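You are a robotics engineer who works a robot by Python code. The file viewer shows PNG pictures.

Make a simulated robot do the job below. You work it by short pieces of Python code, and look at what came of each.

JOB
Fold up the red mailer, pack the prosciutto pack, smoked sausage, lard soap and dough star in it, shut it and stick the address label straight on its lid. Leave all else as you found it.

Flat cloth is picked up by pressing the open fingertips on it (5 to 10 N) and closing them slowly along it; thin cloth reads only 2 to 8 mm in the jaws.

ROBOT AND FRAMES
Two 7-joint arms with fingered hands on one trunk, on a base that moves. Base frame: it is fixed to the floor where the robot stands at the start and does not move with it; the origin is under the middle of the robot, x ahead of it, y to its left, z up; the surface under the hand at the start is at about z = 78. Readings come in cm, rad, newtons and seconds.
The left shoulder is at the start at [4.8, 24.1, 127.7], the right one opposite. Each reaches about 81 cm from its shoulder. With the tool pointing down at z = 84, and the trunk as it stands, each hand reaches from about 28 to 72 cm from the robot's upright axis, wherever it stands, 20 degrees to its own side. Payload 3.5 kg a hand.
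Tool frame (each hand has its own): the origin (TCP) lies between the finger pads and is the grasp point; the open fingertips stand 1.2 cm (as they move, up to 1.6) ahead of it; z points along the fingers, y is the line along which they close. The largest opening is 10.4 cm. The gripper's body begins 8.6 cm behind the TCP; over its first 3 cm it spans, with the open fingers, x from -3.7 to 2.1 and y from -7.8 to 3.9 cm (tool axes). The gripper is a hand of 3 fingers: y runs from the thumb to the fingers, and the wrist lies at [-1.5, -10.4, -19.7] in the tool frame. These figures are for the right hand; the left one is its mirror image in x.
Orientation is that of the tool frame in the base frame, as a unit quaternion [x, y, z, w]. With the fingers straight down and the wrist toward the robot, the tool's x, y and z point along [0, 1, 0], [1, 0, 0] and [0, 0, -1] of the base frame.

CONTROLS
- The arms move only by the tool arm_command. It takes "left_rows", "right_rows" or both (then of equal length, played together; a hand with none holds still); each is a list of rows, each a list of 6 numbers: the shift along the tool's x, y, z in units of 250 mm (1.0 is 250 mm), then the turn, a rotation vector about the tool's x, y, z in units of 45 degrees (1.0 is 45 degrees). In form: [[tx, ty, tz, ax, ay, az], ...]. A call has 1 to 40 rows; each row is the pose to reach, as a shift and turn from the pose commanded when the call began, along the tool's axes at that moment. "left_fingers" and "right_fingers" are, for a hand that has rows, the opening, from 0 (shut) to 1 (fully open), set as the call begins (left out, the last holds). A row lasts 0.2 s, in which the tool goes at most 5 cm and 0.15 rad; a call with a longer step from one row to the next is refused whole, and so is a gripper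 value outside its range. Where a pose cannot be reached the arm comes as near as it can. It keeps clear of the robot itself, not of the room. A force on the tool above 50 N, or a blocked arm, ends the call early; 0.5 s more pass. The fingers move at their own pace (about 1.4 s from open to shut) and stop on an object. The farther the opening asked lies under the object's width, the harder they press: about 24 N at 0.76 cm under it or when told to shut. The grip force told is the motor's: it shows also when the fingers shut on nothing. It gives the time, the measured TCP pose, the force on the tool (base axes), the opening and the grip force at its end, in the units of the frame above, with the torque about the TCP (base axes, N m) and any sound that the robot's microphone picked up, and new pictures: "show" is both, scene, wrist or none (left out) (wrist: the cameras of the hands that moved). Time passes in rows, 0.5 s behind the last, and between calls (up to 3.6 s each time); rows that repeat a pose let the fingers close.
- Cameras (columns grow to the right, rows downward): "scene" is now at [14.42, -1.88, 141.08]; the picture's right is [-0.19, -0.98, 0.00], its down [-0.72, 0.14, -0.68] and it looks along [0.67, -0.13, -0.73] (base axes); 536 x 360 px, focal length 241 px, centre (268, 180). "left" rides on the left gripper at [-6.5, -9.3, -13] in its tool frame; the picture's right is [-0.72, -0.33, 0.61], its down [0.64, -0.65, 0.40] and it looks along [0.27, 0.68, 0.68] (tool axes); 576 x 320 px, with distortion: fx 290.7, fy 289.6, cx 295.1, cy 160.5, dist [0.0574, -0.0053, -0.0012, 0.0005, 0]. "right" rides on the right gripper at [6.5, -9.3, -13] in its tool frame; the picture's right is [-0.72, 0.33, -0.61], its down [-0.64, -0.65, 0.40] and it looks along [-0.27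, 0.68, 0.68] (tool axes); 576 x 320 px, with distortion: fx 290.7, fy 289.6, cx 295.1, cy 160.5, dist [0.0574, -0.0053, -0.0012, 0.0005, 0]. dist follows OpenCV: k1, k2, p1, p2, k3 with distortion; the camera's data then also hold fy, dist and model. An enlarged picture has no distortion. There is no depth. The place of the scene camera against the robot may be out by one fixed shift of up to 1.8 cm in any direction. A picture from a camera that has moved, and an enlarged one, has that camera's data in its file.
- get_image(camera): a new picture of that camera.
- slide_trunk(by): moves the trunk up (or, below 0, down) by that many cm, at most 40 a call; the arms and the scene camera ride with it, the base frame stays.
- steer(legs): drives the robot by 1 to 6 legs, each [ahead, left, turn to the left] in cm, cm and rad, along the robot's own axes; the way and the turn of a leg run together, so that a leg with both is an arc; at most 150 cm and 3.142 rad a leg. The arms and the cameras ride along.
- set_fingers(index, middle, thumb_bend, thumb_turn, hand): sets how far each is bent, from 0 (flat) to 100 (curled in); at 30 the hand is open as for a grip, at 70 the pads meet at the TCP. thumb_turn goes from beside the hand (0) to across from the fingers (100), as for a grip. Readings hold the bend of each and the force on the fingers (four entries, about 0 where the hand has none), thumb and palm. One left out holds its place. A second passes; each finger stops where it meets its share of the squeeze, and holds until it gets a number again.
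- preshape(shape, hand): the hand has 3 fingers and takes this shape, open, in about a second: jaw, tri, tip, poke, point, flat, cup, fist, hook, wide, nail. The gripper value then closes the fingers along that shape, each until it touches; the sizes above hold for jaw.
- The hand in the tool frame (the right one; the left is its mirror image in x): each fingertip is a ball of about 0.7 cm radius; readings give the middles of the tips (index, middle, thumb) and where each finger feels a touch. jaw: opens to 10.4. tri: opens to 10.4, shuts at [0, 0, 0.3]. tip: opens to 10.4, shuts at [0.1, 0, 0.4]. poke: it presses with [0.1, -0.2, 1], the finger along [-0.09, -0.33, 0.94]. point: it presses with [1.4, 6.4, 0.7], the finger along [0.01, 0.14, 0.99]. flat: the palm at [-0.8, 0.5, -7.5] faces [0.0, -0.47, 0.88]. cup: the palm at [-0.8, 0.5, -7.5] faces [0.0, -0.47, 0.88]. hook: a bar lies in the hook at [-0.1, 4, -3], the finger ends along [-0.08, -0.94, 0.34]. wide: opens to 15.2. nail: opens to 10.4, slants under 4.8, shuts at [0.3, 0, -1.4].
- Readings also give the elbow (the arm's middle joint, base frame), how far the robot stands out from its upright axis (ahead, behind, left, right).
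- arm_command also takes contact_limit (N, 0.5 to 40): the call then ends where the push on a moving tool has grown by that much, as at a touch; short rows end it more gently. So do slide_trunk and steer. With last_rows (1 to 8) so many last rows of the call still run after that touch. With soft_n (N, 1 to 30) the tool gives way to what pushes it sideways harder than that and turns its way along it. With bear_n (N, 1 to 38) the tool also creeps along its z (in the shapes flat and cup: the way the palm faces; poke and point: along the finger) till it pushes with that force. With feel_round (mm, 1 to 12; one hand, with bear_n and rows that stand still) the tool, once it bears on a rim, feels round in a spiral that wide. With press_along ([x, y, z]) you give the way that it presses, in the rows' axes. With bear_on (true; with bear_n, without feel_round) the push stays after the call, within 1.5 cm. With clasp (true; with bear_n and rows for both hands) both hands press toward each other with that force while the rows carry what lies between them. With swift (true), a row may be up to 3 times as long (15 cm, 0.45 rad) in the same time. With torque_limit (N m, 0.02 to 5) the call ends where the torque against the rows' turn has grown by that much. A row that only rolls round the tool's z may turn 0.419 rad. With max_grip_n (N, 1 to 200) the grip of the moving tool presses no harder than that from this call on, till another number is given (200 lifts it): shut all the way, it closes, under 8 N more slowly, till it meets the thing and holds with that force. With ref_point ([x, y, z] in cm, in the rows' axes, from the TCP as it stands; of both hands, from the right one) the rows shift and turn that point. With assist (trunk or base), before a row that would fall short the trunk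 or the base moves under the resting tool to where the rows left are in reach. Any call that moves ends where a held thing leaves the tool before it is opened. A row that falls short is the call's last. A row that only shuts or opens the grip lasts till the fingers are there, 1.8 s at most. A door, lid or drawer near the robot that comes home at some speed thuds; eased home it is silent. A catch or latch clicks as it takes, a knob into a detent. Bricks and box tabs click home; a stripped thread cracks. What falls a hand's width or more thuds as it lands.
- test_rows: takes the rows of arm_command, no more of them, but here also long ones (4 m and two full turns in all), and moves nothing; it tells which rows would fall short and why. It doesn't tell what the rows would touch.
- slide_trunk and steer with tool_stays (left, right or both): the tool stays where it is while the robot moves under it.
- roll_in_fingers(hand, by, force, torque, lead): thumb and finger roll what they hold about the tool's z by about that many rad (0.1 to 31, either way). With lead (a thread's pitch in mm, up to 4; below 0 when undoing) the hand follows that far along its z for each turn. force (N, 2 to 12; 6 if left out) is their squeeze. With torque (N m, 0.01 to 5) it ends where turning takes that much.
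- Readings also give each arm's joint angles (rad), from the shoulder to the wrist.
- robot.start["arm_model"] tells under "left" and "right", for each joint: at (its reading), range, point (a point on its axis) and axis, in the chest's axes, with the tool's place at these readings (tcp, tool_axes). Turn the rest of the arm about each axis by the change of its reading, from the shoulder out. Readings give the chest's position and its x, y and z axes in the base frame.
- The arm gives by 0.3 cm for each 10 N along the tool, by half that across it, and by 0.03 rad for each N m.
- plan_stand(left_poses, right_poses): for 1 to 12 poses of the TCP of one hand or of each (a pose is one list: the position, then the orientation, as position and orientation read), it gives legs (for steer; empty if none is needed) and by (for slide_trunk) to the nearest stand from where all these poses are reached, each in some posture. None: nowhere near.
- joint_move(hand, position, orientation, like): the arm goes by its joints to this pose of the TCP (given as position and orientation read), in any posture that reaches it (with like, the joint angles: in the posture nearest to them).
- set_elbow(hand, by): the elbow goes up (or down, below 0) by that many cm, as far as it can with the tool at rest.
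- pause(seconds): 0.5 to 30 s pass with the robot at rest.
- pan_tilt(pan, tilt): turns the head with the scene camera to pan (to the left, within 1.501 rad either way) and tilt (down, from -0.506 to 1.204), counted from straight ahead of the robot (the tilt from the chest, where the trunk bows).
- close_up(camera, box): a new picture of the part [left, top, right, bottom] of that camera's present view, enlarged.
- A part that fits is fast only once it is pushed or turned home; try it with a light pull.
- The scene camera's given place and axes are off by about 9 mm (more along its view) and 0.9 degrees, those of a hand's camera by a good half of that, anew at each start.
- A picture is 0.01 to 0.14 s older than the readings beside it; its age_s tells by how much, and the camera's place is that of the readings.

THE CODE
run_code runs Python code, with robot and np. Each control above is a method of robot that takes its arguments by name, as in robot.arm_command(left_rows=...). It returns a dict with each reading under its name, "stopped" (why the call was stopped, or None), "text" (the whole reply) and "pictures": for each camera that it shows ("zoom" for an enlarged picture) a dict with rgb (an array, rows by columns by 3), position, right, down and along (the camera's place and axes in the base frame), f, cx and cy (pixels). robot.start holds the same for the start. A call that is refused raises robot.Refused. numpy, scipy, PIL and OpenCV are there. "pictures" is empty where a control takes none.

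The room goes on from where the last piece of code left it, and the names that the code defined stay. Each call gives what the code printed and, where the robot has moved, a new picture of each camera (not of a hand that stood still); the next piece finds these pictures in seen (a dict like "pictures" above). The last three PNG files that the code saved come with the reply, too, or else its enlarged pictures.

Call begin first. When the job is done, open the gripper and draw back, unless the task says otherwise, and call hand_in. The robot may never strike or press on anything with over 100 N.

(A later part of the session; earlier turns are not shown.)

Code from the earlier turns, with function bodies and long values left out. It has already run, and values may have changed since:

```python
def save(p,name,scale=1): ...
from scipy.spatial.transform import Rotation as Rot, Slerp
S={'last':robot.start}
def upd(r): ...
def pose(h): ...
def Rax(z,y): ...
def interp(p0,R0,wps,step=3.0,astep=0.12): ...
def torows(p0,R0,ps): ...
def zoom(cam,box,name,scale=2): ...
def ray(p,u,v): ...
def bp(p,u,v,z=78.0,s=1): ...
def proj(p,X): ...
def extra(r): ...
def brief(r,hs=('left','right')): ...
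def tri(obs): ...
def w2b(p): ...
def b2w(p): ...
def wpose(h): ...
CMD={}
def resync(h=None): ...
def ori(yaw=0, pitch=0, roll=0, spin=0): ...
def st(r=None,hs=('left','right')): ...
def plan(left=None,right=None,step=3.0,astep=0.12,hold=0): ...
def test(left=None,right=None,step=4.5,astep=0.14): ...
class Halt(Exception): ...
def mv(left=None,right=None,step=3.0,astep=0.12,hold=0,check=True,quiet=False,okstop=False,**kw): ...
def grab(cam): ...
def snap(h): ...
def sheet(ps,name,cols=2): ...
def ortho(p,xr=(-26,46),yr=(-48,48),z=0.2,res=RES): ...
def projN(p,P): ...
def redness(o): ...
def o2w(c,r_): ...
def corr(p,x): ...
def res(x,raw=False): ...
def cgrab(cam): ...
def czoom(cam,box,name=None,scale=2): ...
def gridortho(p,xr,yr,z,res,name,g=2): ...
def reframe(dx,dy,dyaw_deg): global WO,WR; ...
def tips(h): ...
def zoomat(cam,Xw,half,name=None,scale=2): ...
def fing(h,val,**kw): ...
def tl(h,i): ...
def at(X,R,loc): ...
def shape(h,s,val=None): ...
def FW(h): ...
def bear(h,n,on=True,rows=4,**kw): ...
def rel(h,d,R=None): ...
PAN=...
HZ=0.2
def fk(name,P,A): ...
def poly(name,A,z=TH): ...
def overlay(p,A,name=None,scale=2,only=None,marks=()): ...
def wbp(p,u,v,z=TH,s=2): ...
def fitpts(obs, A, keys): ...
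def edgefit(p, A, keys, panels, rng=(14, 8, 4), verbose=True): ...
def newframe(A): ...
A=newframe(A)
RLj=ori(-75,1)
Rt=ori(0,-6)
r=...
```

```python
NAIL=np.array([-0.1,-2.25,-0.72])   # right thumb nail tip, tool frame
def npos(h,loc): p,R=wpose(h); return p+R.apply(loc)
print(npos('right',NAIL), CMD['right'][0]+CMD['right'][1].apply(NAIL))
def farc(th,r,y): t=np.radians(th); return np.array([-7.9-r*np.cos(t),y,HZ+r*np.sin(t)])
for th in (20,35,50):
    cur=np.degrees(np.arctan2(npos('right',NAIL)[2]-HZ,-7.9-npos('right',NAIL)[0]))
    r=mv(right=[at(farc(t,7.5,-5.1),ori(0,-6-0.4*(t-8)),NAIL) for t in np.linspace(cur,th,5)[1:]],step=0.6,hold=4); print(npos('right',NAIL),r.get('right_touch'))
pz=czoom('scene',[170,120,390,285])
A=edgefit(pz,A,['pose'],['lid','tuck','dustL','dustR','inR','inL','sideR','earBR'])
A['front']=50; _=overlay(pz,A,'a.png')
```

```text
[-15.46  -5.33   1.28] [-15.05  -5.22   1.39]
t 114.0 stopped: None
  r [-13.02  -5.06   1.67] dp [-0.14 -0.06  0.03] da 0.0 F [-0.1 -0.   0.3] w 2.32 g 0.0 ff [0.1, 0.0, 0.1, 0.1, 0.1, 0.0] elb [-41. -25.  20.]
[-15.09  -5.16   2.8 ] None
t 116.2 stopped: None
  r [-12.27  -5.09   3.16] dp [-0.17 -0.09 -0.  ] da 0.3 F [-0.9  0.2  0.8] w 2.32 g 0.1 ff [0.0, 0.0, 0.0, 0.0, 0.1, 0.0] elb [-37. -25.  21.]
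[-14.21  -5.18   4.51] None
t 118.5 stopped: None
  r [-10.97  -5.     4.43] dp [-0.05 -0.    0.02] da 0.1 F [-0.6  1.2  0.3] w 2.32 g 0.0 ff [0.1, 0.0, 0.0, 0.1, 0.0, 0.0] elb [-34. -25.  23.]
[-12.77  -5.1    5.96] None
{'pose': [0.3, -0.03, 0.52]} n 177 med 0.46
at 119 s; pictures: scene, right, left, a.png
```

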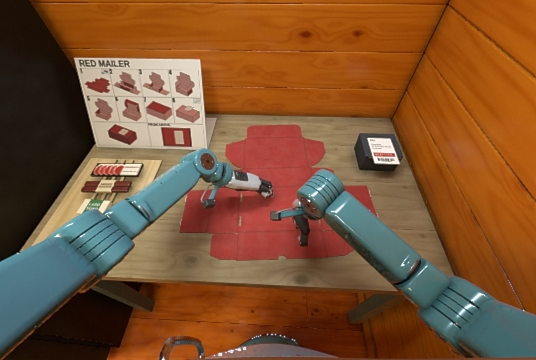

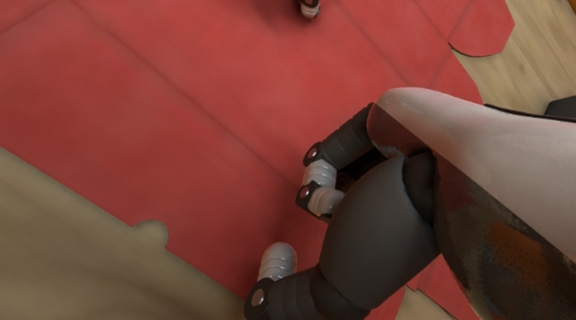

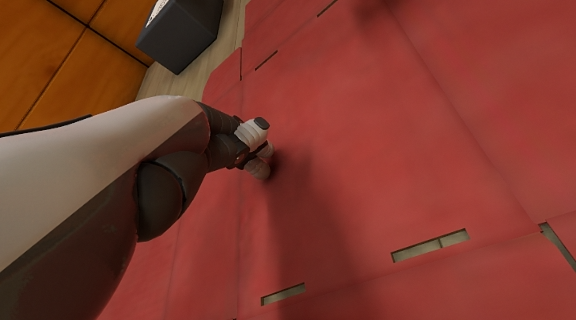

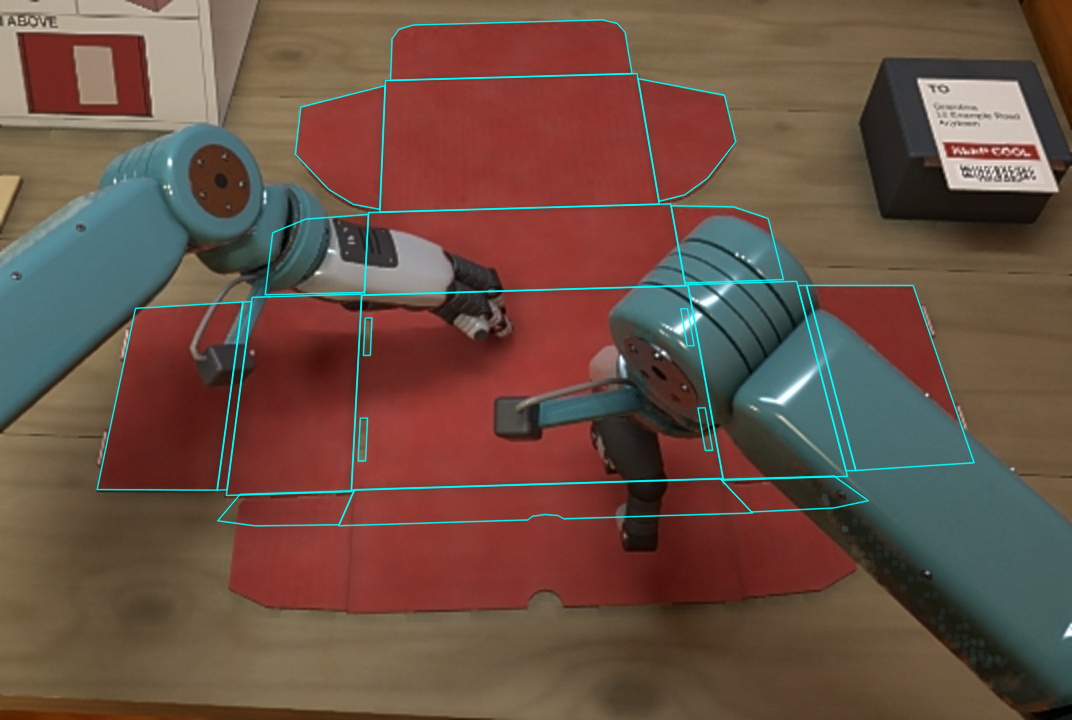

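```python
A['front']=0
print(S['last']['left_bend'],S['last']['left_fingertips'],S['last']['left_finger forces'])
resync()
mv(left=[rel('left',[0,0,5])],right=[rel('right',[-4,0,2],ori(0,-6))])
r=upd(robot.pause(seconds=1)); print(r['left_bend'],r['left_fingertips'],r['left_finger forces'])
r=upd(robot.preshape(shape='jaw',hand='left')); extra(r); print(r['left_bend'],r['left_fingertips'],r['left_finger forces'])
r=upd(robot.pause(seconds=2)); print(r['left_bend'],r['left_fingertips'],r['left_finger forces'])
```

```text
[24.0, 30.0, 0.0, 0.0] [[-0.21, 6.76, -0.13], [1.08, 5.89, 0.46], [-1.61, 4.64, -3.34]] [0.0, 13.8, 0.1, 0.0, 0.0, 0.0]
t 122.6 stopped: None
  l [1.99 8.56 5.13] dp [-0.3   0.08 -1.02] da 2.2 F [0.4 0.5 0. ] w 4.07 g 0.0 ff [0.1, 0.0, 0.1, 0.0, 0.0, 0.0] elb [-24.  33.  30.]
  r [-15.04  -4.92   6.36] dp [-0.07  0.09 -0.07] da 0.3 F [-0.6 -0.5 -0.8] w 2.32 g 0.1 ff [0.0, 0.0, 0.1, 0.1, 0.1, 0.0] elb [-40. -29.  21.]
[24.0, 30.0, 0.0, 0.0] [[-0.51, 6.78, -0.24], [1.08, 5.89, 0.46], [-1.51, 4.78, -3.33]] [0.1, 0.0, 0.0, 0.0, 0.0, 0.1]
  >> stops so far: 1
[24.0, 30.0, 0.0, 0.0] [[-0.61, 6.77, -0.07], [1.08, 5.89, 0.46], [-1.59, 4.7, -3.31]] [0.1, 0.0, 0.0, 0.0, 0.1, 0.1]
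[24.0, 30.0, 0.0, 0.0] [[-0.59, 6.82, -0.2], [1.08, 5.89, 0.46], [-1.49, 4.74, -3.31]] [0.0, 0.0, 0.0, 0.0, 0.0, 0.1]
at 127 s; pictures: scene, right, left
```

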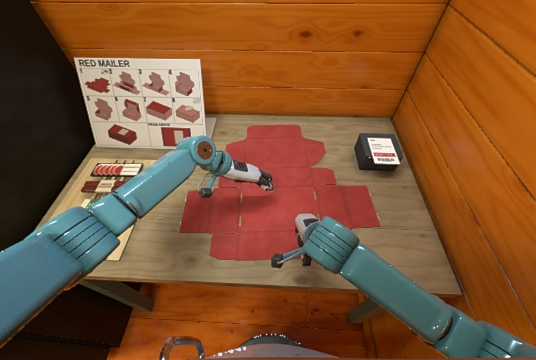

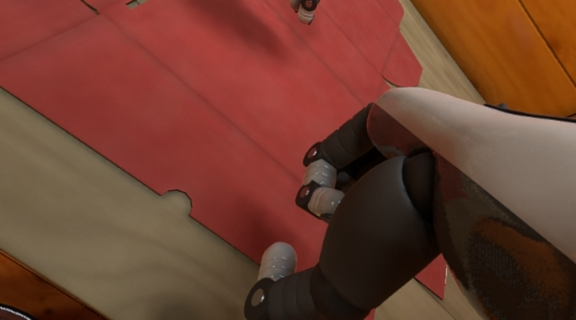

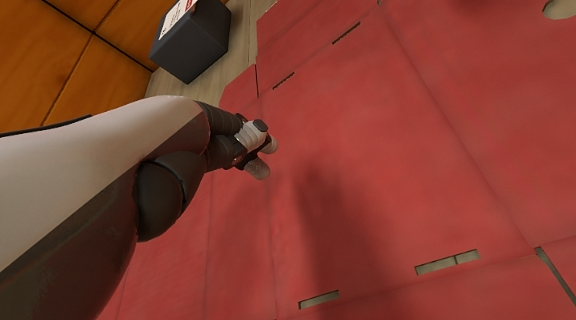

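```python
resync()
def hs(h): L=S['last']; print(L[h+'_shape'],L[h+'_bend'],L[h+'_fingertips'],L[h+'_width'],L[h+'_finger forces'])
r=upd(robot.preshape(shape='flat',hand='left')); extra(r); hs('left')
r=upd(robot.pause(seconds=1)); hs('left')
r=upd(robot.preshape(shape='jaw',hand='left')); extra(r); hs('left')
r=upd(robot.pause(seconds=1)); hs('left')
```

```text
>> stops so far: 1
flat [0.0, 2.0, 33.0, 0.0] [[-0.98, 9.55, -2.26], [1.23, 10.43, -1.72], [0.55, 6.0, -4.32]] 0.0 [0.0, 0.0, 0.0, 0.1, 0.1, 0.0]
flat [0.0, 0.0, 32.0, 0.0] [[-1.4, 9.45, -2.25], [1.09, 10.66, -2.0], [0.23, 6.07, -4.35]] 0.0 [0.0, 0.0, 0.0, 0.1, 0.0, 0.0]
  >> stops so far: 1
jaw [22.0, 24.0, 32.0, 0.0] [[-1.12, 6.98, -0.17], [1.16, 6.97, 0.11], [0.55, 5.7, -4.07]] 4.43 [0.1, 0.0, 0.1, 0.1, 0.0, 0.1]
jaw [26.0, 26.0, 32.0, 0.0] [[-1.24, 6.44, 0.02], [1.31, 6.58, 0.25], [0.61, 5.71, -3.95]] 4.17 [0.0, 0.0, 0.0, 0.1, 0.0, 0.1]
at 133 s; pictures: scene
```

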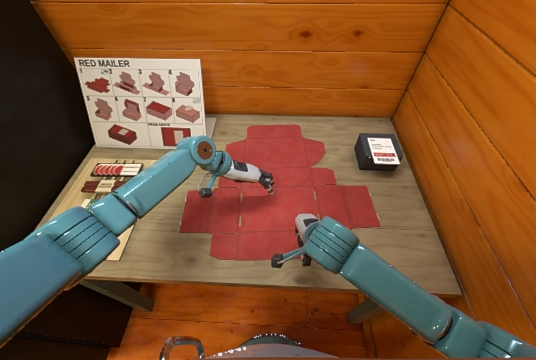

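```python
ims=[zoomat('scene',tips('left')[2]+[0,3,2],45),czoom('left',[0,60,400,320]),zoomat('right',tips('left')[2],90)]
r=upd(robot.set_fingers(index=0,middle=0,thumb_bend=30,thumb_turn=100,hand='left')); extra(r); hs('left')
r=upd(robot.pause(seconds=1.5)); hs('left')
ims+=[zoomat('scene',tips('left')[2]+[0,3,2],45),czoom('left',[0,60,400,320]),zoomat('right',tips('left')[2],90)]
sheet(ims,'a.png',3)
```

```text
>> stops so far: 1
fingers [6.0, 3.0, 32.0, 0.0] [[-1.2, 8.87, -1.61], [1.29, 10.19, -1.57], [0.79, 6.1, -4.51]] 2.94 [0.0, 0.0, 0.0, 0.0, 0.1, 0.0]
fingers [0.0, 0.0, 32.0, 0.0] [[-1.27, 9.57, -2.39], [1.14, 10.7, -2.07], [0.79, 6.1, -4.51]] 2.97 [0.0, 0.2, 0.0, 0.1, 0.0, 0.1]
at 138 s; pictures: scene, left, a.png
```

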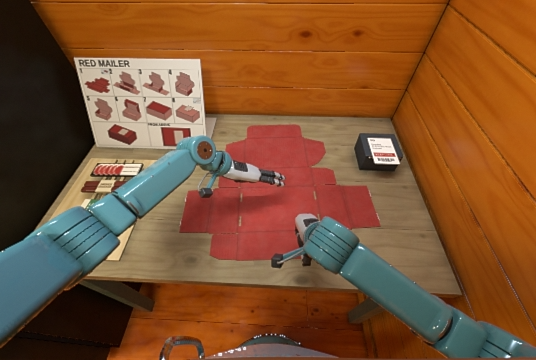

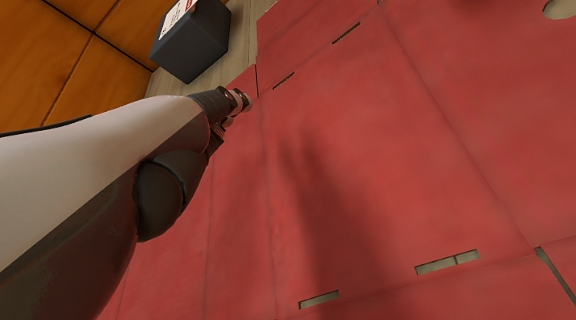

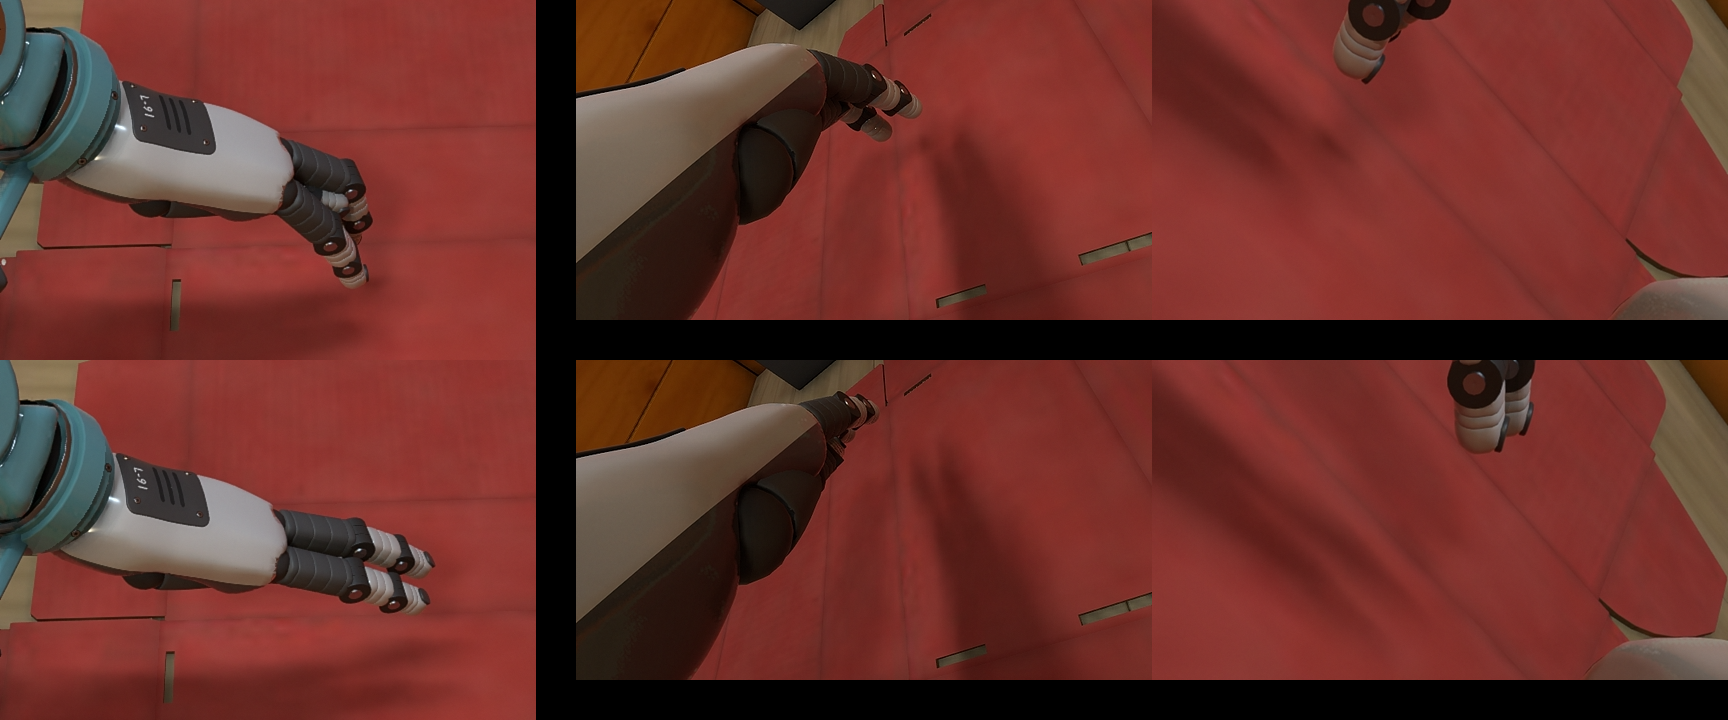

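```python
mv(left=[rel('left',[-2,4,6])],quiet=True)
for b,t in [(0,0),(0,100),(100,100),(100,0),(60,50),(30,100)]:
    r=upd(robot.set_fingers(thumb_bend=b,thumb_turn=t,hand='left')); a=r['left_fingertips'][2]
    r=upd(robot.pause(seconds=1.5)); print((b,t),a,r['left_fingertips'][2],r['left_bend'],r['left_finger forces'],r['left_gripper_force'],r.get('left_touch'))
```

```text
(0, 0) [0.68, 6.05, -4.69] [0.57, 6.14, -4.52] [0.0, 0.0, 32.0, 0.0] [0.0, 0.1, 0.1, 0.1, 0.0, 0.0] 0.0 None
(0, 100) [0.68, 6.08, -4.52] [0.93, 6.08, -4.63] [0.0, 0.0, 34.0, 0.0] [0.0, 0.1, 0.1, 0.0, 0.1, 0.0] 0.0 None
(100, 100) [2.77, 5.27, -5.12] [3.52, 4.49, -5.87] [0.0, 0.0, 98.0, 0.0] [0.0, 0.0, 0.0, 0.0, 0.0, 0.0] 0.0 None
(100, 0) [3.53, 4.22, -5.88] [3.34, 4.38, -5.86] [0.0, 0.0, 100.0, 0.0] [0.0, 0.0, 0.0, 0.0, 0.1, 0.0] 0.0 None
(60, 50) [2.53, 5.45, -5.33] [2.41, 5.53, -5.3] [0.0, 0.0, 80.0, 0.0] [0.0, 0.0, 0.1, 0.0, 0.0, 0.0] 0.0 None
(30, 100) [0.39, 6.25, -4.67] [0.39, 6.25, -4.67] [0.0, 0.0, 70.0, 0.0] [0.1, 0.0, 0.0, 0.0, 0.0, 0.0] 0.1 None
at 155 s; pictures: scene, left
```

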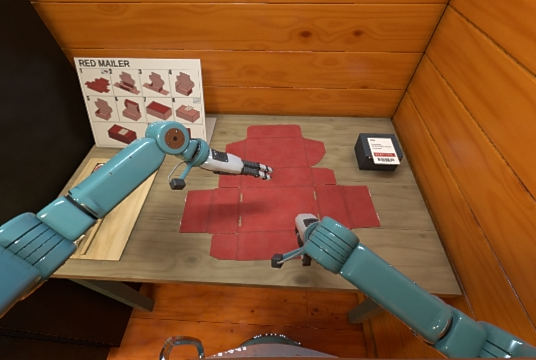

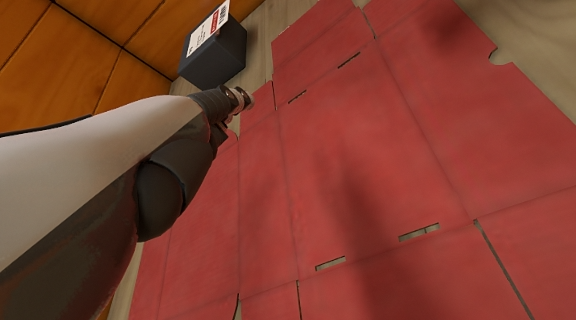

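```python
def th(tag):
    L=S['last']; print(tag,L['left_fingertips'],L['left_bend'],L['left_finger forces'],L['left_gripper_force'],L['left_width'])
for s in ('wide','cup','hook','point','tip','jaw'):
    r=upd(robot.preshape(shape=s,hand='left')); extra(r); th(s)
    r=upd(robot.pause(seconds=2)); th('   ..')
    if r['left_bend'][3]>50: break
```

```text
>> stops so far: 1
wide [[-0.67, 8.35, -1.45], [1.12, 8.46, -1.26], [-1.07, -7.33, -0.83]] [14.0, 15.0, 2.0, 77.0] [0.0, 0.0, 0.0, 0.0, 0.0, 0.1] 0.1 12.72
   .. [[-0.52, 8.22, -1.36], [1.08, 8.32, -1.31], [0.02, -8.38, -1.5]] [14.0, 16.0, 0.0, 100.0] [0.1, 0.0, 0.0, 0.0, 0.1, 0.0] 0.2 15.19
at 158 s; pictures: scene, left
```

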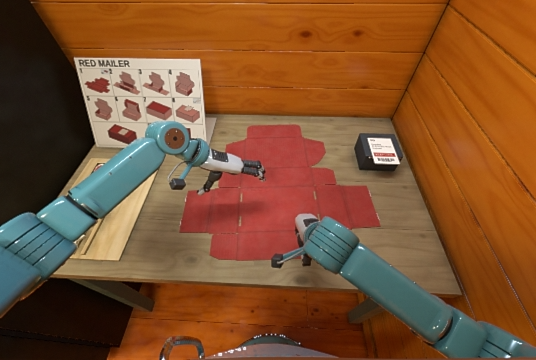

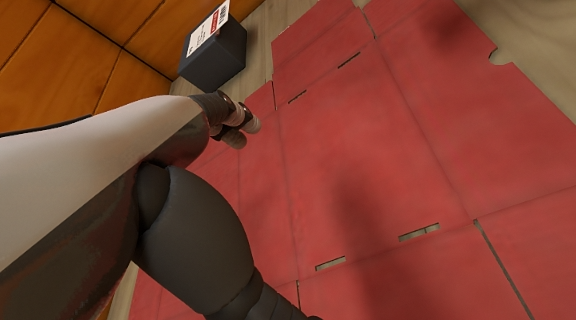

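```python
shape('left','jaw',1.0); hs('left')
A=newframe(A); resync()
mv(left=[([2,7.5,2.2],ori(-80,1))]); 
r=bear('left',20,rows=8); print(tips('left'))
pz=czoom('scene',[170,120,390,285]); A=edgefit(pz,A,['pose'],list(PAN)); A=newframe(A)
Rt=ori(0,-6)
mv(right=[at([-17.0,-5,1.0],Rt,NAIL)],quiet=True); resync('right')
r=mv(right=[at([-17.0,-5,-0.1],Rt,NAIL)],step=0.3); print(npos('right',NAIL))
r=mv(right=[at([-15.2,-5,-0.1],Rt,NAIL)],step=0.3); print(npos('right',NAIL),r.get('right_touch'))
```

```text
jaw [30.0, 30.0, 33.0, 97.0] [[-0.61, 5.92, 0.3], [1.15, 5.86, 0.43], [-0.06, -5.92, 0.22]] 9.92 [0.1, 0.1, 0.0, 0.1, 0.1, 0.0]
t 161.3 stopped: None
  l [2.21 7.45 2.32] dp [ 0.21 -0.05  0.12] da 0.4 F [-0.7  0.7 -0.5] w 9.92 g 0.1 ff [0.1, 0.0, 0.0, 0.0, 0.0, 0.1] elb [-23.  29.  30.]
t 163.7 stopped: None
  l [2.19 7.48 1.35] dp [-0.08  0.09  0.6 ] da 1.3 F [-5.3  6.  19.9] w 10.2 g 0.0 ff [0.0, 14.3, 0.1, 0.0, 4.9, 0.0] elb [-23.  28.  30.]
[[ 2.58  1.53  1.27]
 [ 4.36  1.76  1.22]
 [ 1.14 13.29  1.01]]
{'pose': [-0.04, 0.03, -0.08]} n 267 med 0.51
t 167.3 stopped: None
  r [-14.92  -4.89  -1.02] dp [-0.08  0.01  0.03] da 0.3 F [-0.4 -1.8  3.1] w 2.29 g 1.0 ff [0.0, 0.0, 0.0, 0.0, 3.5, 0.0] elb [-41. -28.  21.]
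[-17.08  -4.99  -0.06]
t 169.0 stopped: None
  r [-13.23  -4.77  -0.99] dp [-0.19  0.13  0.06] da 0.6 F [-9.1 -0.8  6.1] w 2.46 g 6.2 ff [0.1, 0.0, 0.0, 0.0, 12.8, 0.1] elb [-40. -27.  21.]
[-15.38  -4.87  -0.02] [None, None, [-0.01, -2.64, -0.91]]
at 169 s; pictures: scene, right, left, 225_zoom.png
```

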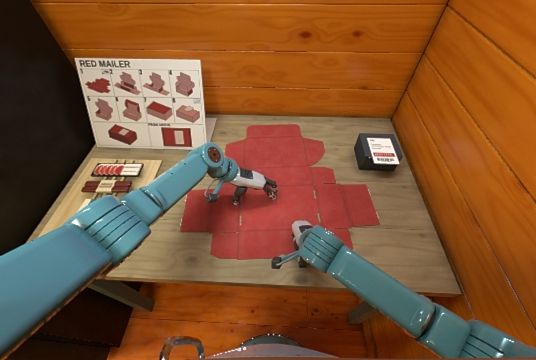

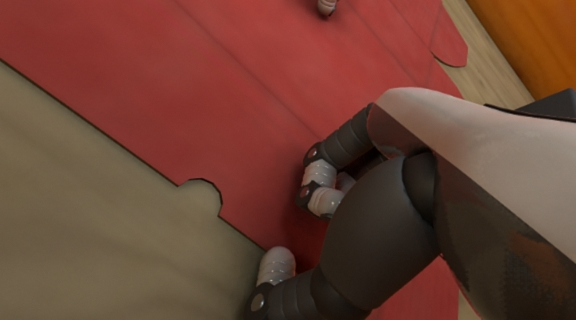

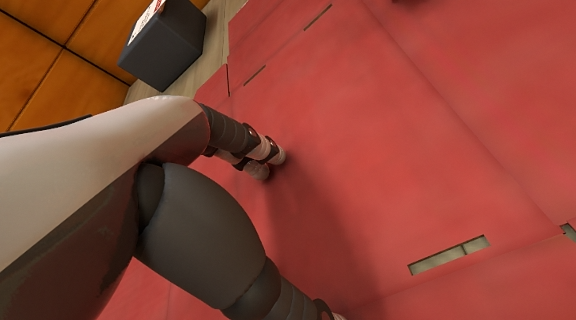

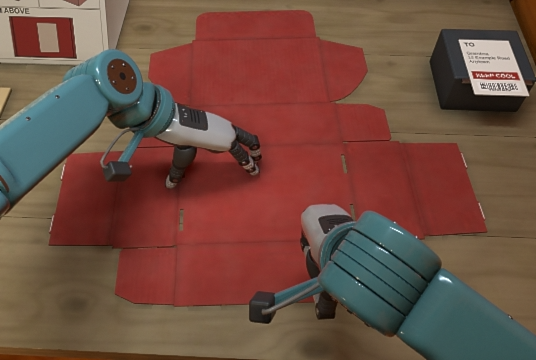

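```python
prev=0
for th_ in (15,30,50):
    r=mv(right=[at(farc(t,7.25,-4.9),ori(0,-6-0.5*t),NAIL) for t in np.linspace(prev,th_,6)[1:]],step=0.6,hold=4); print(npos('right',NAIL),r.get('right_touch'),r['right_finger forces'][4]); prev=th_
    if r['right_finger forces'][4]<0.3: break
pz=czoom('scene',[170,120,390,285])
A=edgefit(pz,A,['pose'],['lid','tuck','dustL','dustR','inR','inL','sideR','earBR'])
A['front']=prev; _=overlay(pz,A,'a.png')
```

```text
t 173.3 stopped: None
  r [-12.74  -4.81   0.74] dp [ 0.14 -0.01 -0.11] da 0.1 F [0.7 0.3 0.1] w 2.3 g 0.1 ff [0.1, 0.0, 0.0, 0.0, 0.0, 0.1] elb [-38. -26.  22.]
[-14.76  -4.91   1.96] None 0.0
{'pose': [0.33, -0.1, 0.55]} n 191 med 0.47
at 173 s; pictures: scene, right, a.png
```

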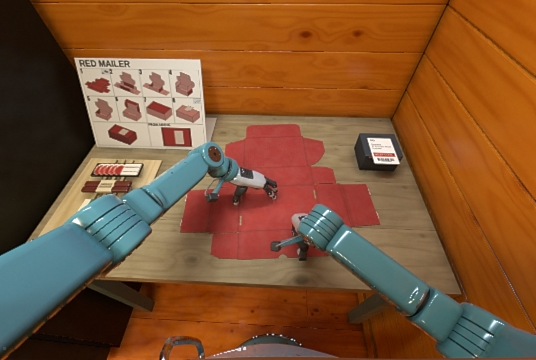

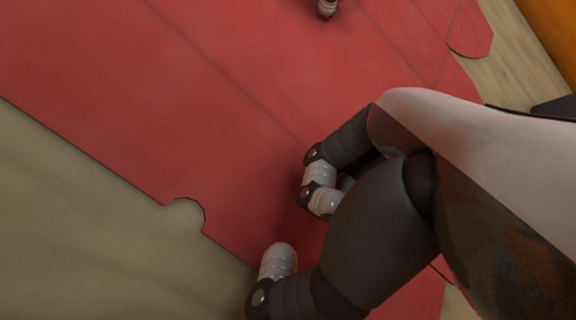

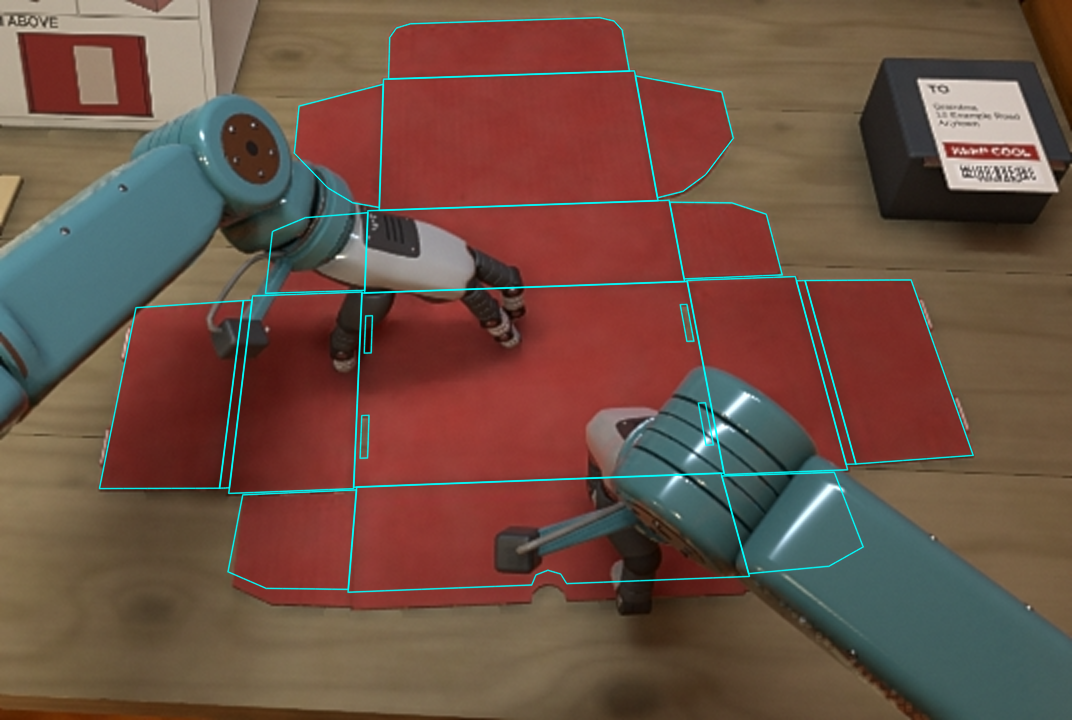

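```python
A['front']=0; A=newframe(A)
mv(right=[at([-17.2,-4.5,2.0],ori(0,-6),NAIL)],quiet=True); resync('right')
print(test(right=[at(farc(10,7.4,-4.5),ori(0,15),NAIL),at(farc(30,7.4,-4.5),ori(0,30),NAIL),at(farc(60,7.0,-4.5),ori(0,30),NAIL)]))
r=mv(right=[at([-17.0,-4.5,-0.1],ori(0,-6),NAIL)],step=0.4); print(npos('right',NAIL))
r=mv(right=[at([-15.4,-4.5,-0.1],ori(0,-6),NAIL)],step=0.3); print(npos('right',NAIL),r.get('right_touch'))
for th_,pt in ((4,-6),(7,4),(11,14)):
    r=mv(right=[at(farc(th_,7.42,-4.5),ori(0,pt),NAIL)],step=0.3,astep=0.05,hold=2); print(npos('right',NAIL),r.get('right_touch'),r['right_finger forces'][4]); prev=th_
    if r['right_finger forces'][4]<0.3: break
zoomat('right',tips('right')[2],120,'a.png')
```

```text
every row is in reach
t 178.0 stopped: None
  r [-14.7   -4.52  -0.89] dp [ 0.14 -0.12  0.16] da 0.3 F [0.4 0.1 0.1] w 2.3 g 0.0 ff [0.0, 0.0, 0.0, 0.1, 0.0, 0.0] elb [-41. -27.  21.]
[-16.86  -4.62   0.07]
t 179.6 stopped: None
  r [-13.52  -4.4   -0.84] dp [-0.28  0.    0.21] da 0.6 F [-10.9  -2.5   6.8] w 2.51 g 6.1 ff [0.0, 0.1, 0.1, 0.0, 13.3, 0.0] elb [-40. -27.  21.]
[-15.67  -4.51   0.12] [None, None, [-0.04, -2.62, -0.84]]
t 180.8 stopped: None
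  r [-13.23  -4.41  -0.25] dp [-0.09 -0.01 -0.02] da 0.3 F [-6.4 -0.9 -0.8] w 2.61 g 3.4 ff [0.0, 0.0, 0.0, 0.1, 7.5, 0.0] elb [-40. -27.  22.]
[-15.39  -4.52   0.71] [None, None, [-0.25, -2.71, -0.64]] 7.5
t 182.4 stopped: None
  r [-13.21  -4.33   0.49] dp [-0.24  0.07 -0.05] da 0.6 F [-7.  -2.  -0.8] w 2.55 g 3.7 ff [0.0, 0.1, 0.0, 0.1, 7.2, 0.0] elb [-42. -28.  21.]
[-15.5   -4.44   1.06] [None, None, [-0.29, -2.67, -0.49]] 7.2
t 183.9 stopped: None
  r [-13.04  -4.52   1.42] dp [-0.22 -0.12 -0.04] da 0.6 F [-7.4 -2.6 -0.7] w 2.55 g 3.6 ff [0.0, 0.0, 0.1, 0.1, 7.5, 0.0] elb [-44. -28.  21.]
[-15.4   -4.64   1.6 ] [None, None, [-0.31, -2.72, -0.53]] 7.5
at 184 s; pictures: scene, right, a.png
```

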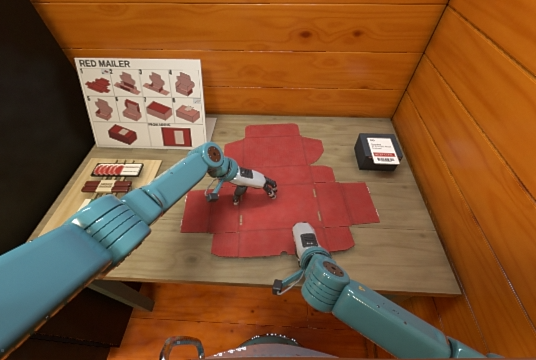

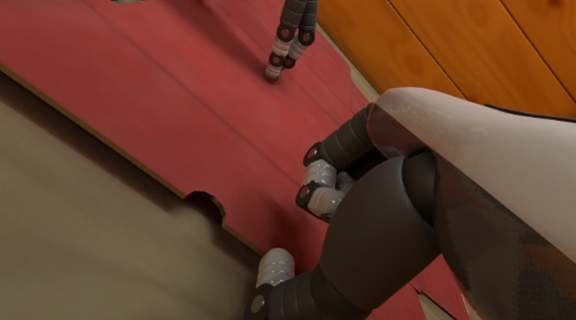

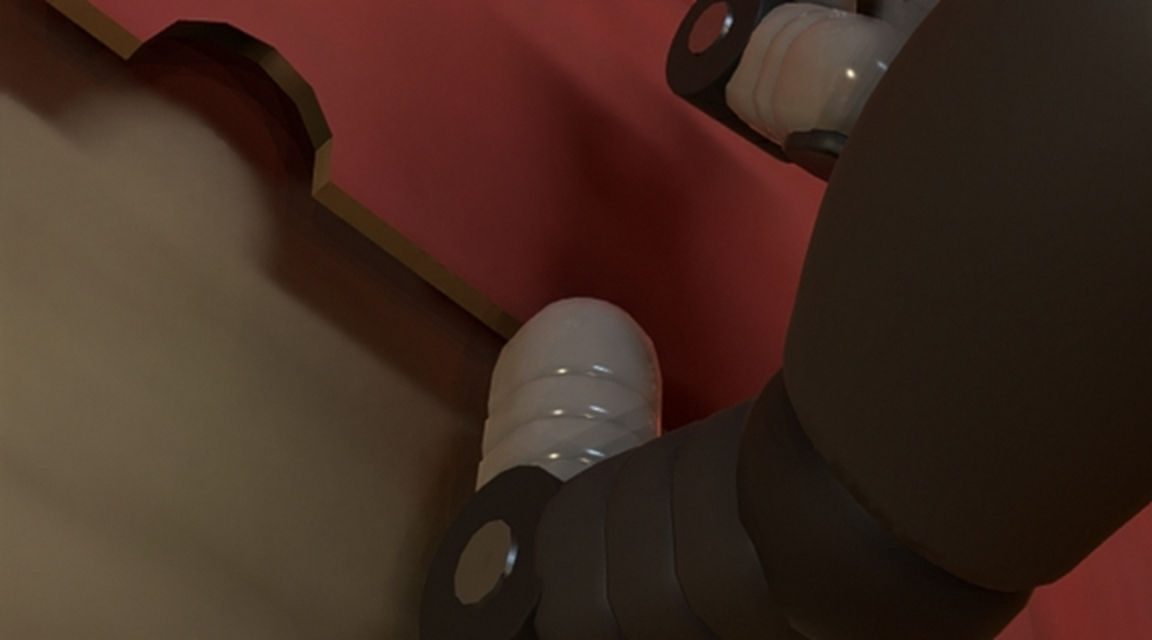

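```python
def fperp(th_,h='right'):
    t=np.radians(th_); F=FW(h); return round(float(-F@[np.sin(t),0,np.cos(t)]),2), round(float(F@[-np.cos(t),0,np.sin(t)]),2)
for th_,pt,rad in ((20,24,7.45),(30,30,7.5),(45,30,7.5),(60,30,7.5)):
    r=mv(right=[at(farc(t,rad,-4.5),ori(0,p_),NAIL) for t,p_ in zip(np.linspace(prev,th_,4)[1:],np.linspace(ppt if prev>11 else 14,pt,4)[1:])],step=0.5,astep=0.06,hold=6); print(npos('right',NAIL),r.get('right_touch'),r['right_finger forces'][4],fperp(th_)); prev=th_; ppt=pt
    if r['right_finger forces'][4]<0.3: break
pz=czoom('scene',[170,120,390,285])
A=edgefit(pz,A,['pose'],['lid','tuck','dustL','dustR','inR','inL','sideR','earBR'])
A['front']=prev; _=overlay(pz,A,'a.png')
```

```text
t 188.6 stopped: None
  r [-12.49  -4.52   3.12] dp [ 0.06 -0.12  0.11] da 0.3 F [-0.  -0.6  0.7] w 2.33 g 0.1 ff [0.0, 0.0, 0.0, 0.0, 0.0, 0.1] elb [-46. -28.  21.]
[-14.84  -4.62   2.85] None 0.0 (-0.64, 0.28)
{'pose': [0.31, -0.08, 1.09]} n 197 med 0.45
at 189 s; pictures: scene, right, a.png
```

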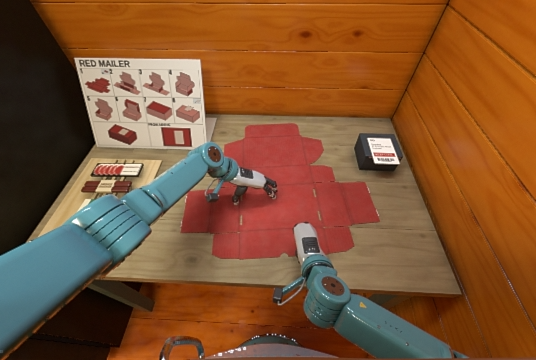

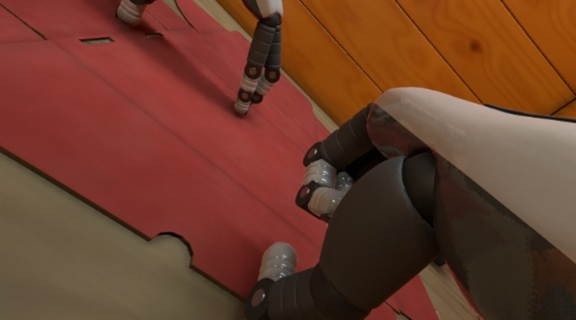

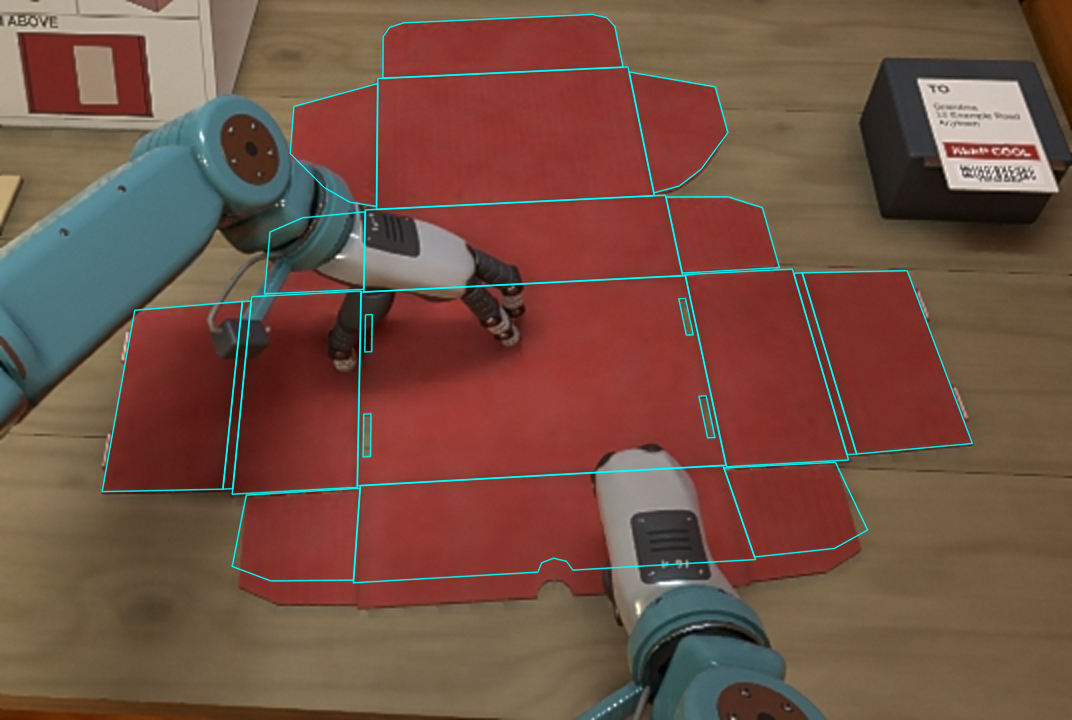

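```python
A['front']=2
A=edgefit(pz,A,['front','earFL','earFR'],['front','earFL','earFR'],rng=(8,4,3))
pr_=czoom('right',[0,100,380,320])
B=edgefit(pr_,A,['front'],['front'],rng=(14,8,4)); _=overlay(pr_,B,'a.png')
```

```text
{'front': -1.33, 'earFL': 1.17, 'earFR': 2.66} n 57 med 0.01
{'front': -0.07} n 2 med 1.68
at 191 s; pictures: a.png
```

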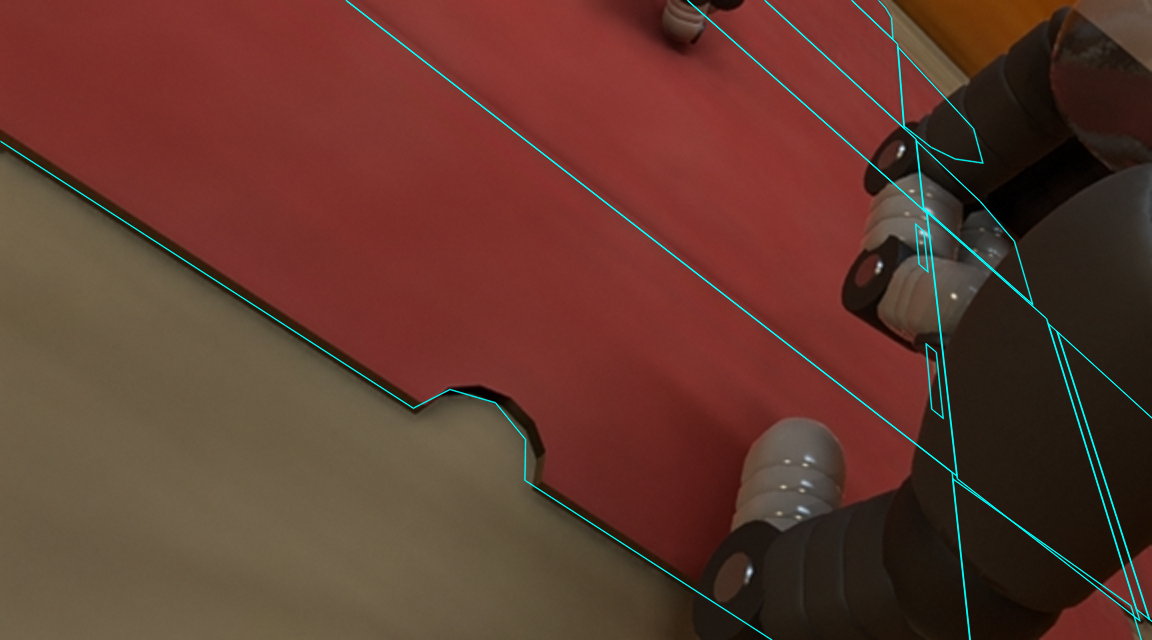

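```python
A={'pose':A['pose']}
resync(); mv(left=[rel('left',[0,0,3])],right=[at([-17.5,-4.5,2.0],ori(0,-6),NAIL)],quiet=True)
shape('left','wide',1.0); hs('left'); resync()
pz=czoom('scene',[170,120,390,285]); A=edgefit(pz,A,['pose'],list(PAN)); A=newframe(A)
mv(left=[([1,9,0.5],ori(-85,0))]); 
r=bear('left',20,rows=8); print(tips('left'),r.get('left_touch'))
pz=czoom('scene',[170,120,390,285]); A=edgefit(pz,A,['pose'],list(PAN)); A=newframe(A)
resync('right')
r=mv(right=[at([-17.0,-4.5,1],ori(0,-6),NAIL),at([-17.0,-4.5,-0.15],ori(0,-6),NAIL)],step=0.5); print(npos('right',NAIL))
r=mv(right=[at([-15.5,-4.5,-0.15],ori(0,-6),NAIL)],step=0.3); print(npos('right',NAIL),r.get('right_touch'))
def scoop(h,loc,hp,ax,dth,dR,n=5,rows=5,hold=0,**kw):
    # turn the point loc about the hinge (hp, ax) by dth, the hand by dR (a rotation vector, deg), pushing n newtons toward the hinge
    resync(h); p,R=CMD[h]; N=p+R.apply(loc); ax=np.array(ax,float); hp=np.array(hp,float); hp=hp+ax*((N-hp)@ax)
    w=[at(hp+Rot.from_rotvec(ax*np.radians(dth*k/rows)).apply(N-hp),Rot.from_rotvec(np.radians(dR)*k/rows)*R,loc) for k in range(1,rows+1)]
    d=-Rot.from_rotvec(ax*np.radians(dth/2)).apply(N-hp); d/=np.linalg.norm(d)
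    r=mv(**{h:w},step=4,astep=0.14,hold=hold,check=False,quiet=True,bear_n=n,press_along=[float(v) for v in R.inv().apply(d)],**kw)
    N=npos(h,loc); v=N-hp; v-=ax*(v@ax); rad=np.linalg.norm(v); e=v/rad; F=FW(h)
    print('N',N,'rad %.2f ang %.1f'%(rad,np.degrees(np.arcsin(e[2]))),'Fin %.1f Fperp %.1f'%(F@e,-F@np.cross(ax,e)),r[h+'_finger forces'],r.get(h+'_touch')); extra(r)
    return max(r[h+'_finger forces'][:5])>0.3
ok=scoop('right',NAIL,[-7.9,0,HZ],[0,1,0],6,np.array([0,-3,0]))
for dth,dp in ((6,12),(8,12),(10,8)):
    if ok: ok=scoop('right',NAIL,[-7.9,0,HZ],[0,1,0],dth,np.array([0,-dp,0]),hold=3)
```

```text
wide [14.0, 16.0, 0.0, 100.0] [[-0.61, 8.16, -1.42], [1.02, 8.29, -1.32], [0.01, -8.37, -1.49]] 15.19 [0.1, 0.0, 0.1, 0.1, 0.0, 0.0]
{'pose': [0.29, -0.11, 1.16]} n 279 med 0.53
t 198.1 stopped: None
  l [1.   9.13 0.54] dp [0.   0.13 0.04] da 0.4 F [-0.6 -0.   0.3] w 15.19 g 0.0 ff [0.1, 0.0, 0.0, 0.0, 0.0, 0.1] elb [-23.  30.  30.]
t 200.5 stopped: None
  l [ 1.16  8.92 -0.6 ] dp [-0.09  0.09  0.63] da 1.3 F [-5.8  5.8 20.9] w 15.19 g 0.0 ff [0.1, 11.4, 0.0, 0.1, 9.6, 0.0] elb [-23.  28.  31.]
[[ 1.27  0.76  1.06]
 [ 2.93  0.51  0.97]
 [ 0.3  17.36  0.83]] [None, [0.79, 8.94, -0.65], [-0.1, -8.51, -1.1]]
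{'pose': [-0.01, 0.0, 0.01]} n 276 med 0.5
t 202.2 stopped: None
  r [-14.9   -4.49  -1.  ] dp [-0.06 -0.09  0.1 ] da 0.2 F [-1.  -0.1  2.3] w 2.32 g 0.6 ff [0.0, 0.0, 0.1, 0.0, 2.4, 0.0] elb [-42. -27.  21.]
[-17.06  -4.59  -0.05]
t 203.9 stopped: None
  r [-13.64  -4.35  -0.85] dp [-0.31  0.05  0.25] da 0.3 F [-6.  -0.7  6.7] w 2.4 g 4.7 ff [0.0, 0.0, 0.0, 0.0, 9.3, 0.1] elb [-41. -26.  21.]
[-15.8   -4.45   0.11] [None, None, [0.0, -2.45, -0.88]]
N [-15.66  -4.57   0.45] rad 7.76 ang 1.8 Fin 5.3 Fperp 1.0 [0.1, 0.0, 0.0, 0.0, 4.6, 0.0] [None, None, [-0.26, -2.55, -0.66]]
  >> stops so far: 1
N [-15.38  -4.56   1.39] rad 7.57 ang 9.0 Fin 5.1 Fperp 1.4 [0.0, 0.1, 0.0, 0.1, 5.4, 0.0] [None, None, [-0.14, -2.51, -0.54]]
  >> stops so far: 1
N [-13.97  -4.56   2.44] rad 6.47 ang 20.3 Fin -0.3 Fperp -0.9 [0.0, 0.0, 0.1, 0.0, 0.0, 0.1] None
  >> stops so far: 1
at 209 s; pictures: scene, right, left, 263_zoom.png, 267_zoom.png
```

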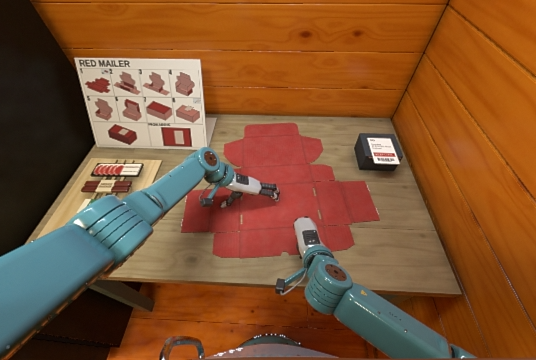

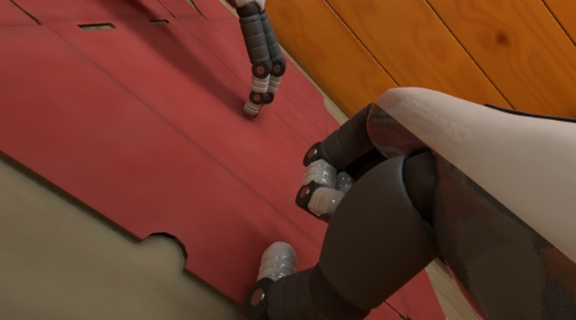

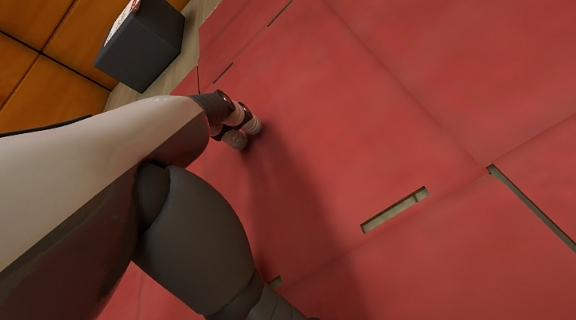

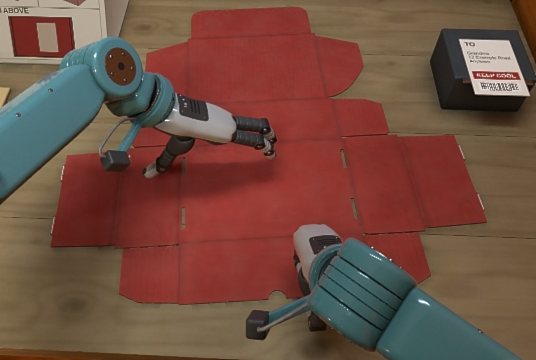

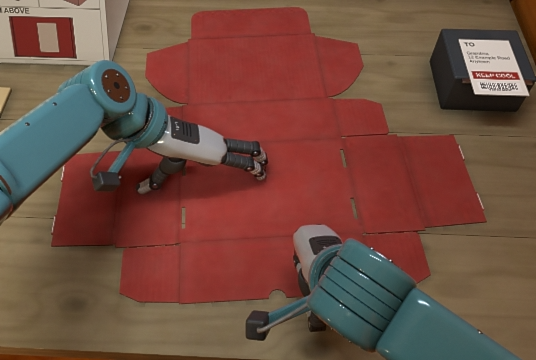

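```python
resync('right')
mv(right=[rel('right',[-3.5,0,0.5])],quiet=True)
r=bear('left',28,rows=4)
pz=czoom('scene',[170,120,390,285]); A=edgefit(pz,A,['pose'],list(PAN)); A=newframe(A)
mv(right=[at([-17.2,-4.0,1.2],ori(0,-6),NAIL)],quiet=True); resync('right')
r=mv(right=[at([-17.0,-4.0,-0.15],ori(0,-6),NAIL)],step=0.5); print(npos('right',NAIL))
r=mv(right=[at([-15.2,-4.0,-0.15],ori(0,-6),NAIL)],step=0.3); print(npos('right',NAIL),r.get('right_touch'))
ok=scoop('right',NAIL,[-7.9,0,HZ],[0,1,0],24,np.array([0,-6,0]),n=13,rows=8)
if ok: ok=scoop('right',NAIL,[-7.9,0,HZ],[0,1,0],24,np.array([0,-0.01,0]),n=12,rows=5,hold=2)
pz=czoom('scene',[170,120,390,285]); A=edgefit(pz,A,['pose'],['lid','tuck','dustL','dustR','inR','inL','sideR','earBR'])
```

```text
t 212.6 stopped: None
  l [ 1.55  8.81 -0.5 ] dp [-0.04  0.07  0.94] da 1.9 F [-2.6  4.4 31.3] w 15.15 g 0.0 ff [0.1, 16.8, 0.0, 0.0, 14.2, 0.0] elb [-22.  28.  31.]
{'pose': [0.32, -0.06, 0.38]} n 288 med 0.49
t 215.0 stopped: None
  r [-14.89  -3.77  -0.99] dp [-0.06  0.13  0.11] da 0.3 F [-0.2  0.2  0.4] w 2.34 g 0.1 ff [0.1, 0.0, 0.0, 0.0, 0.0, 0.0] elb [-43. -25.  21.]
[-17.06  -3.88  -0.04]
t 216.6 stopped: None
  r [-13.46  -3.76  -0.78] dp [-0.42  0.14  0.32] da 0.3 F [-9.6 -1.5  5.8] w 2.51 g 5.9 ff [0.0, 0.0, 0.1, 0.0, 12.9, 0.0] elb [-42. -24.  21.]
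[-15.62  -3.86   0.17] [None, None, [-0.04, -2.64, -0.72]]
N [-13.75  -4.06   3.04] rad 6.50 ang 25.9 Fin 0.1 Fperp 1.2 [0.0, 0.0, 0.0, 0.0, 0.0, 0.1] None
  >> stops so far: 1
{'pose': [0.51, 0.02, 0.99]} n 204 med 0.47
at 219 s; pictures: scene, right, 279_zoom.png, 287_zoom.png
```

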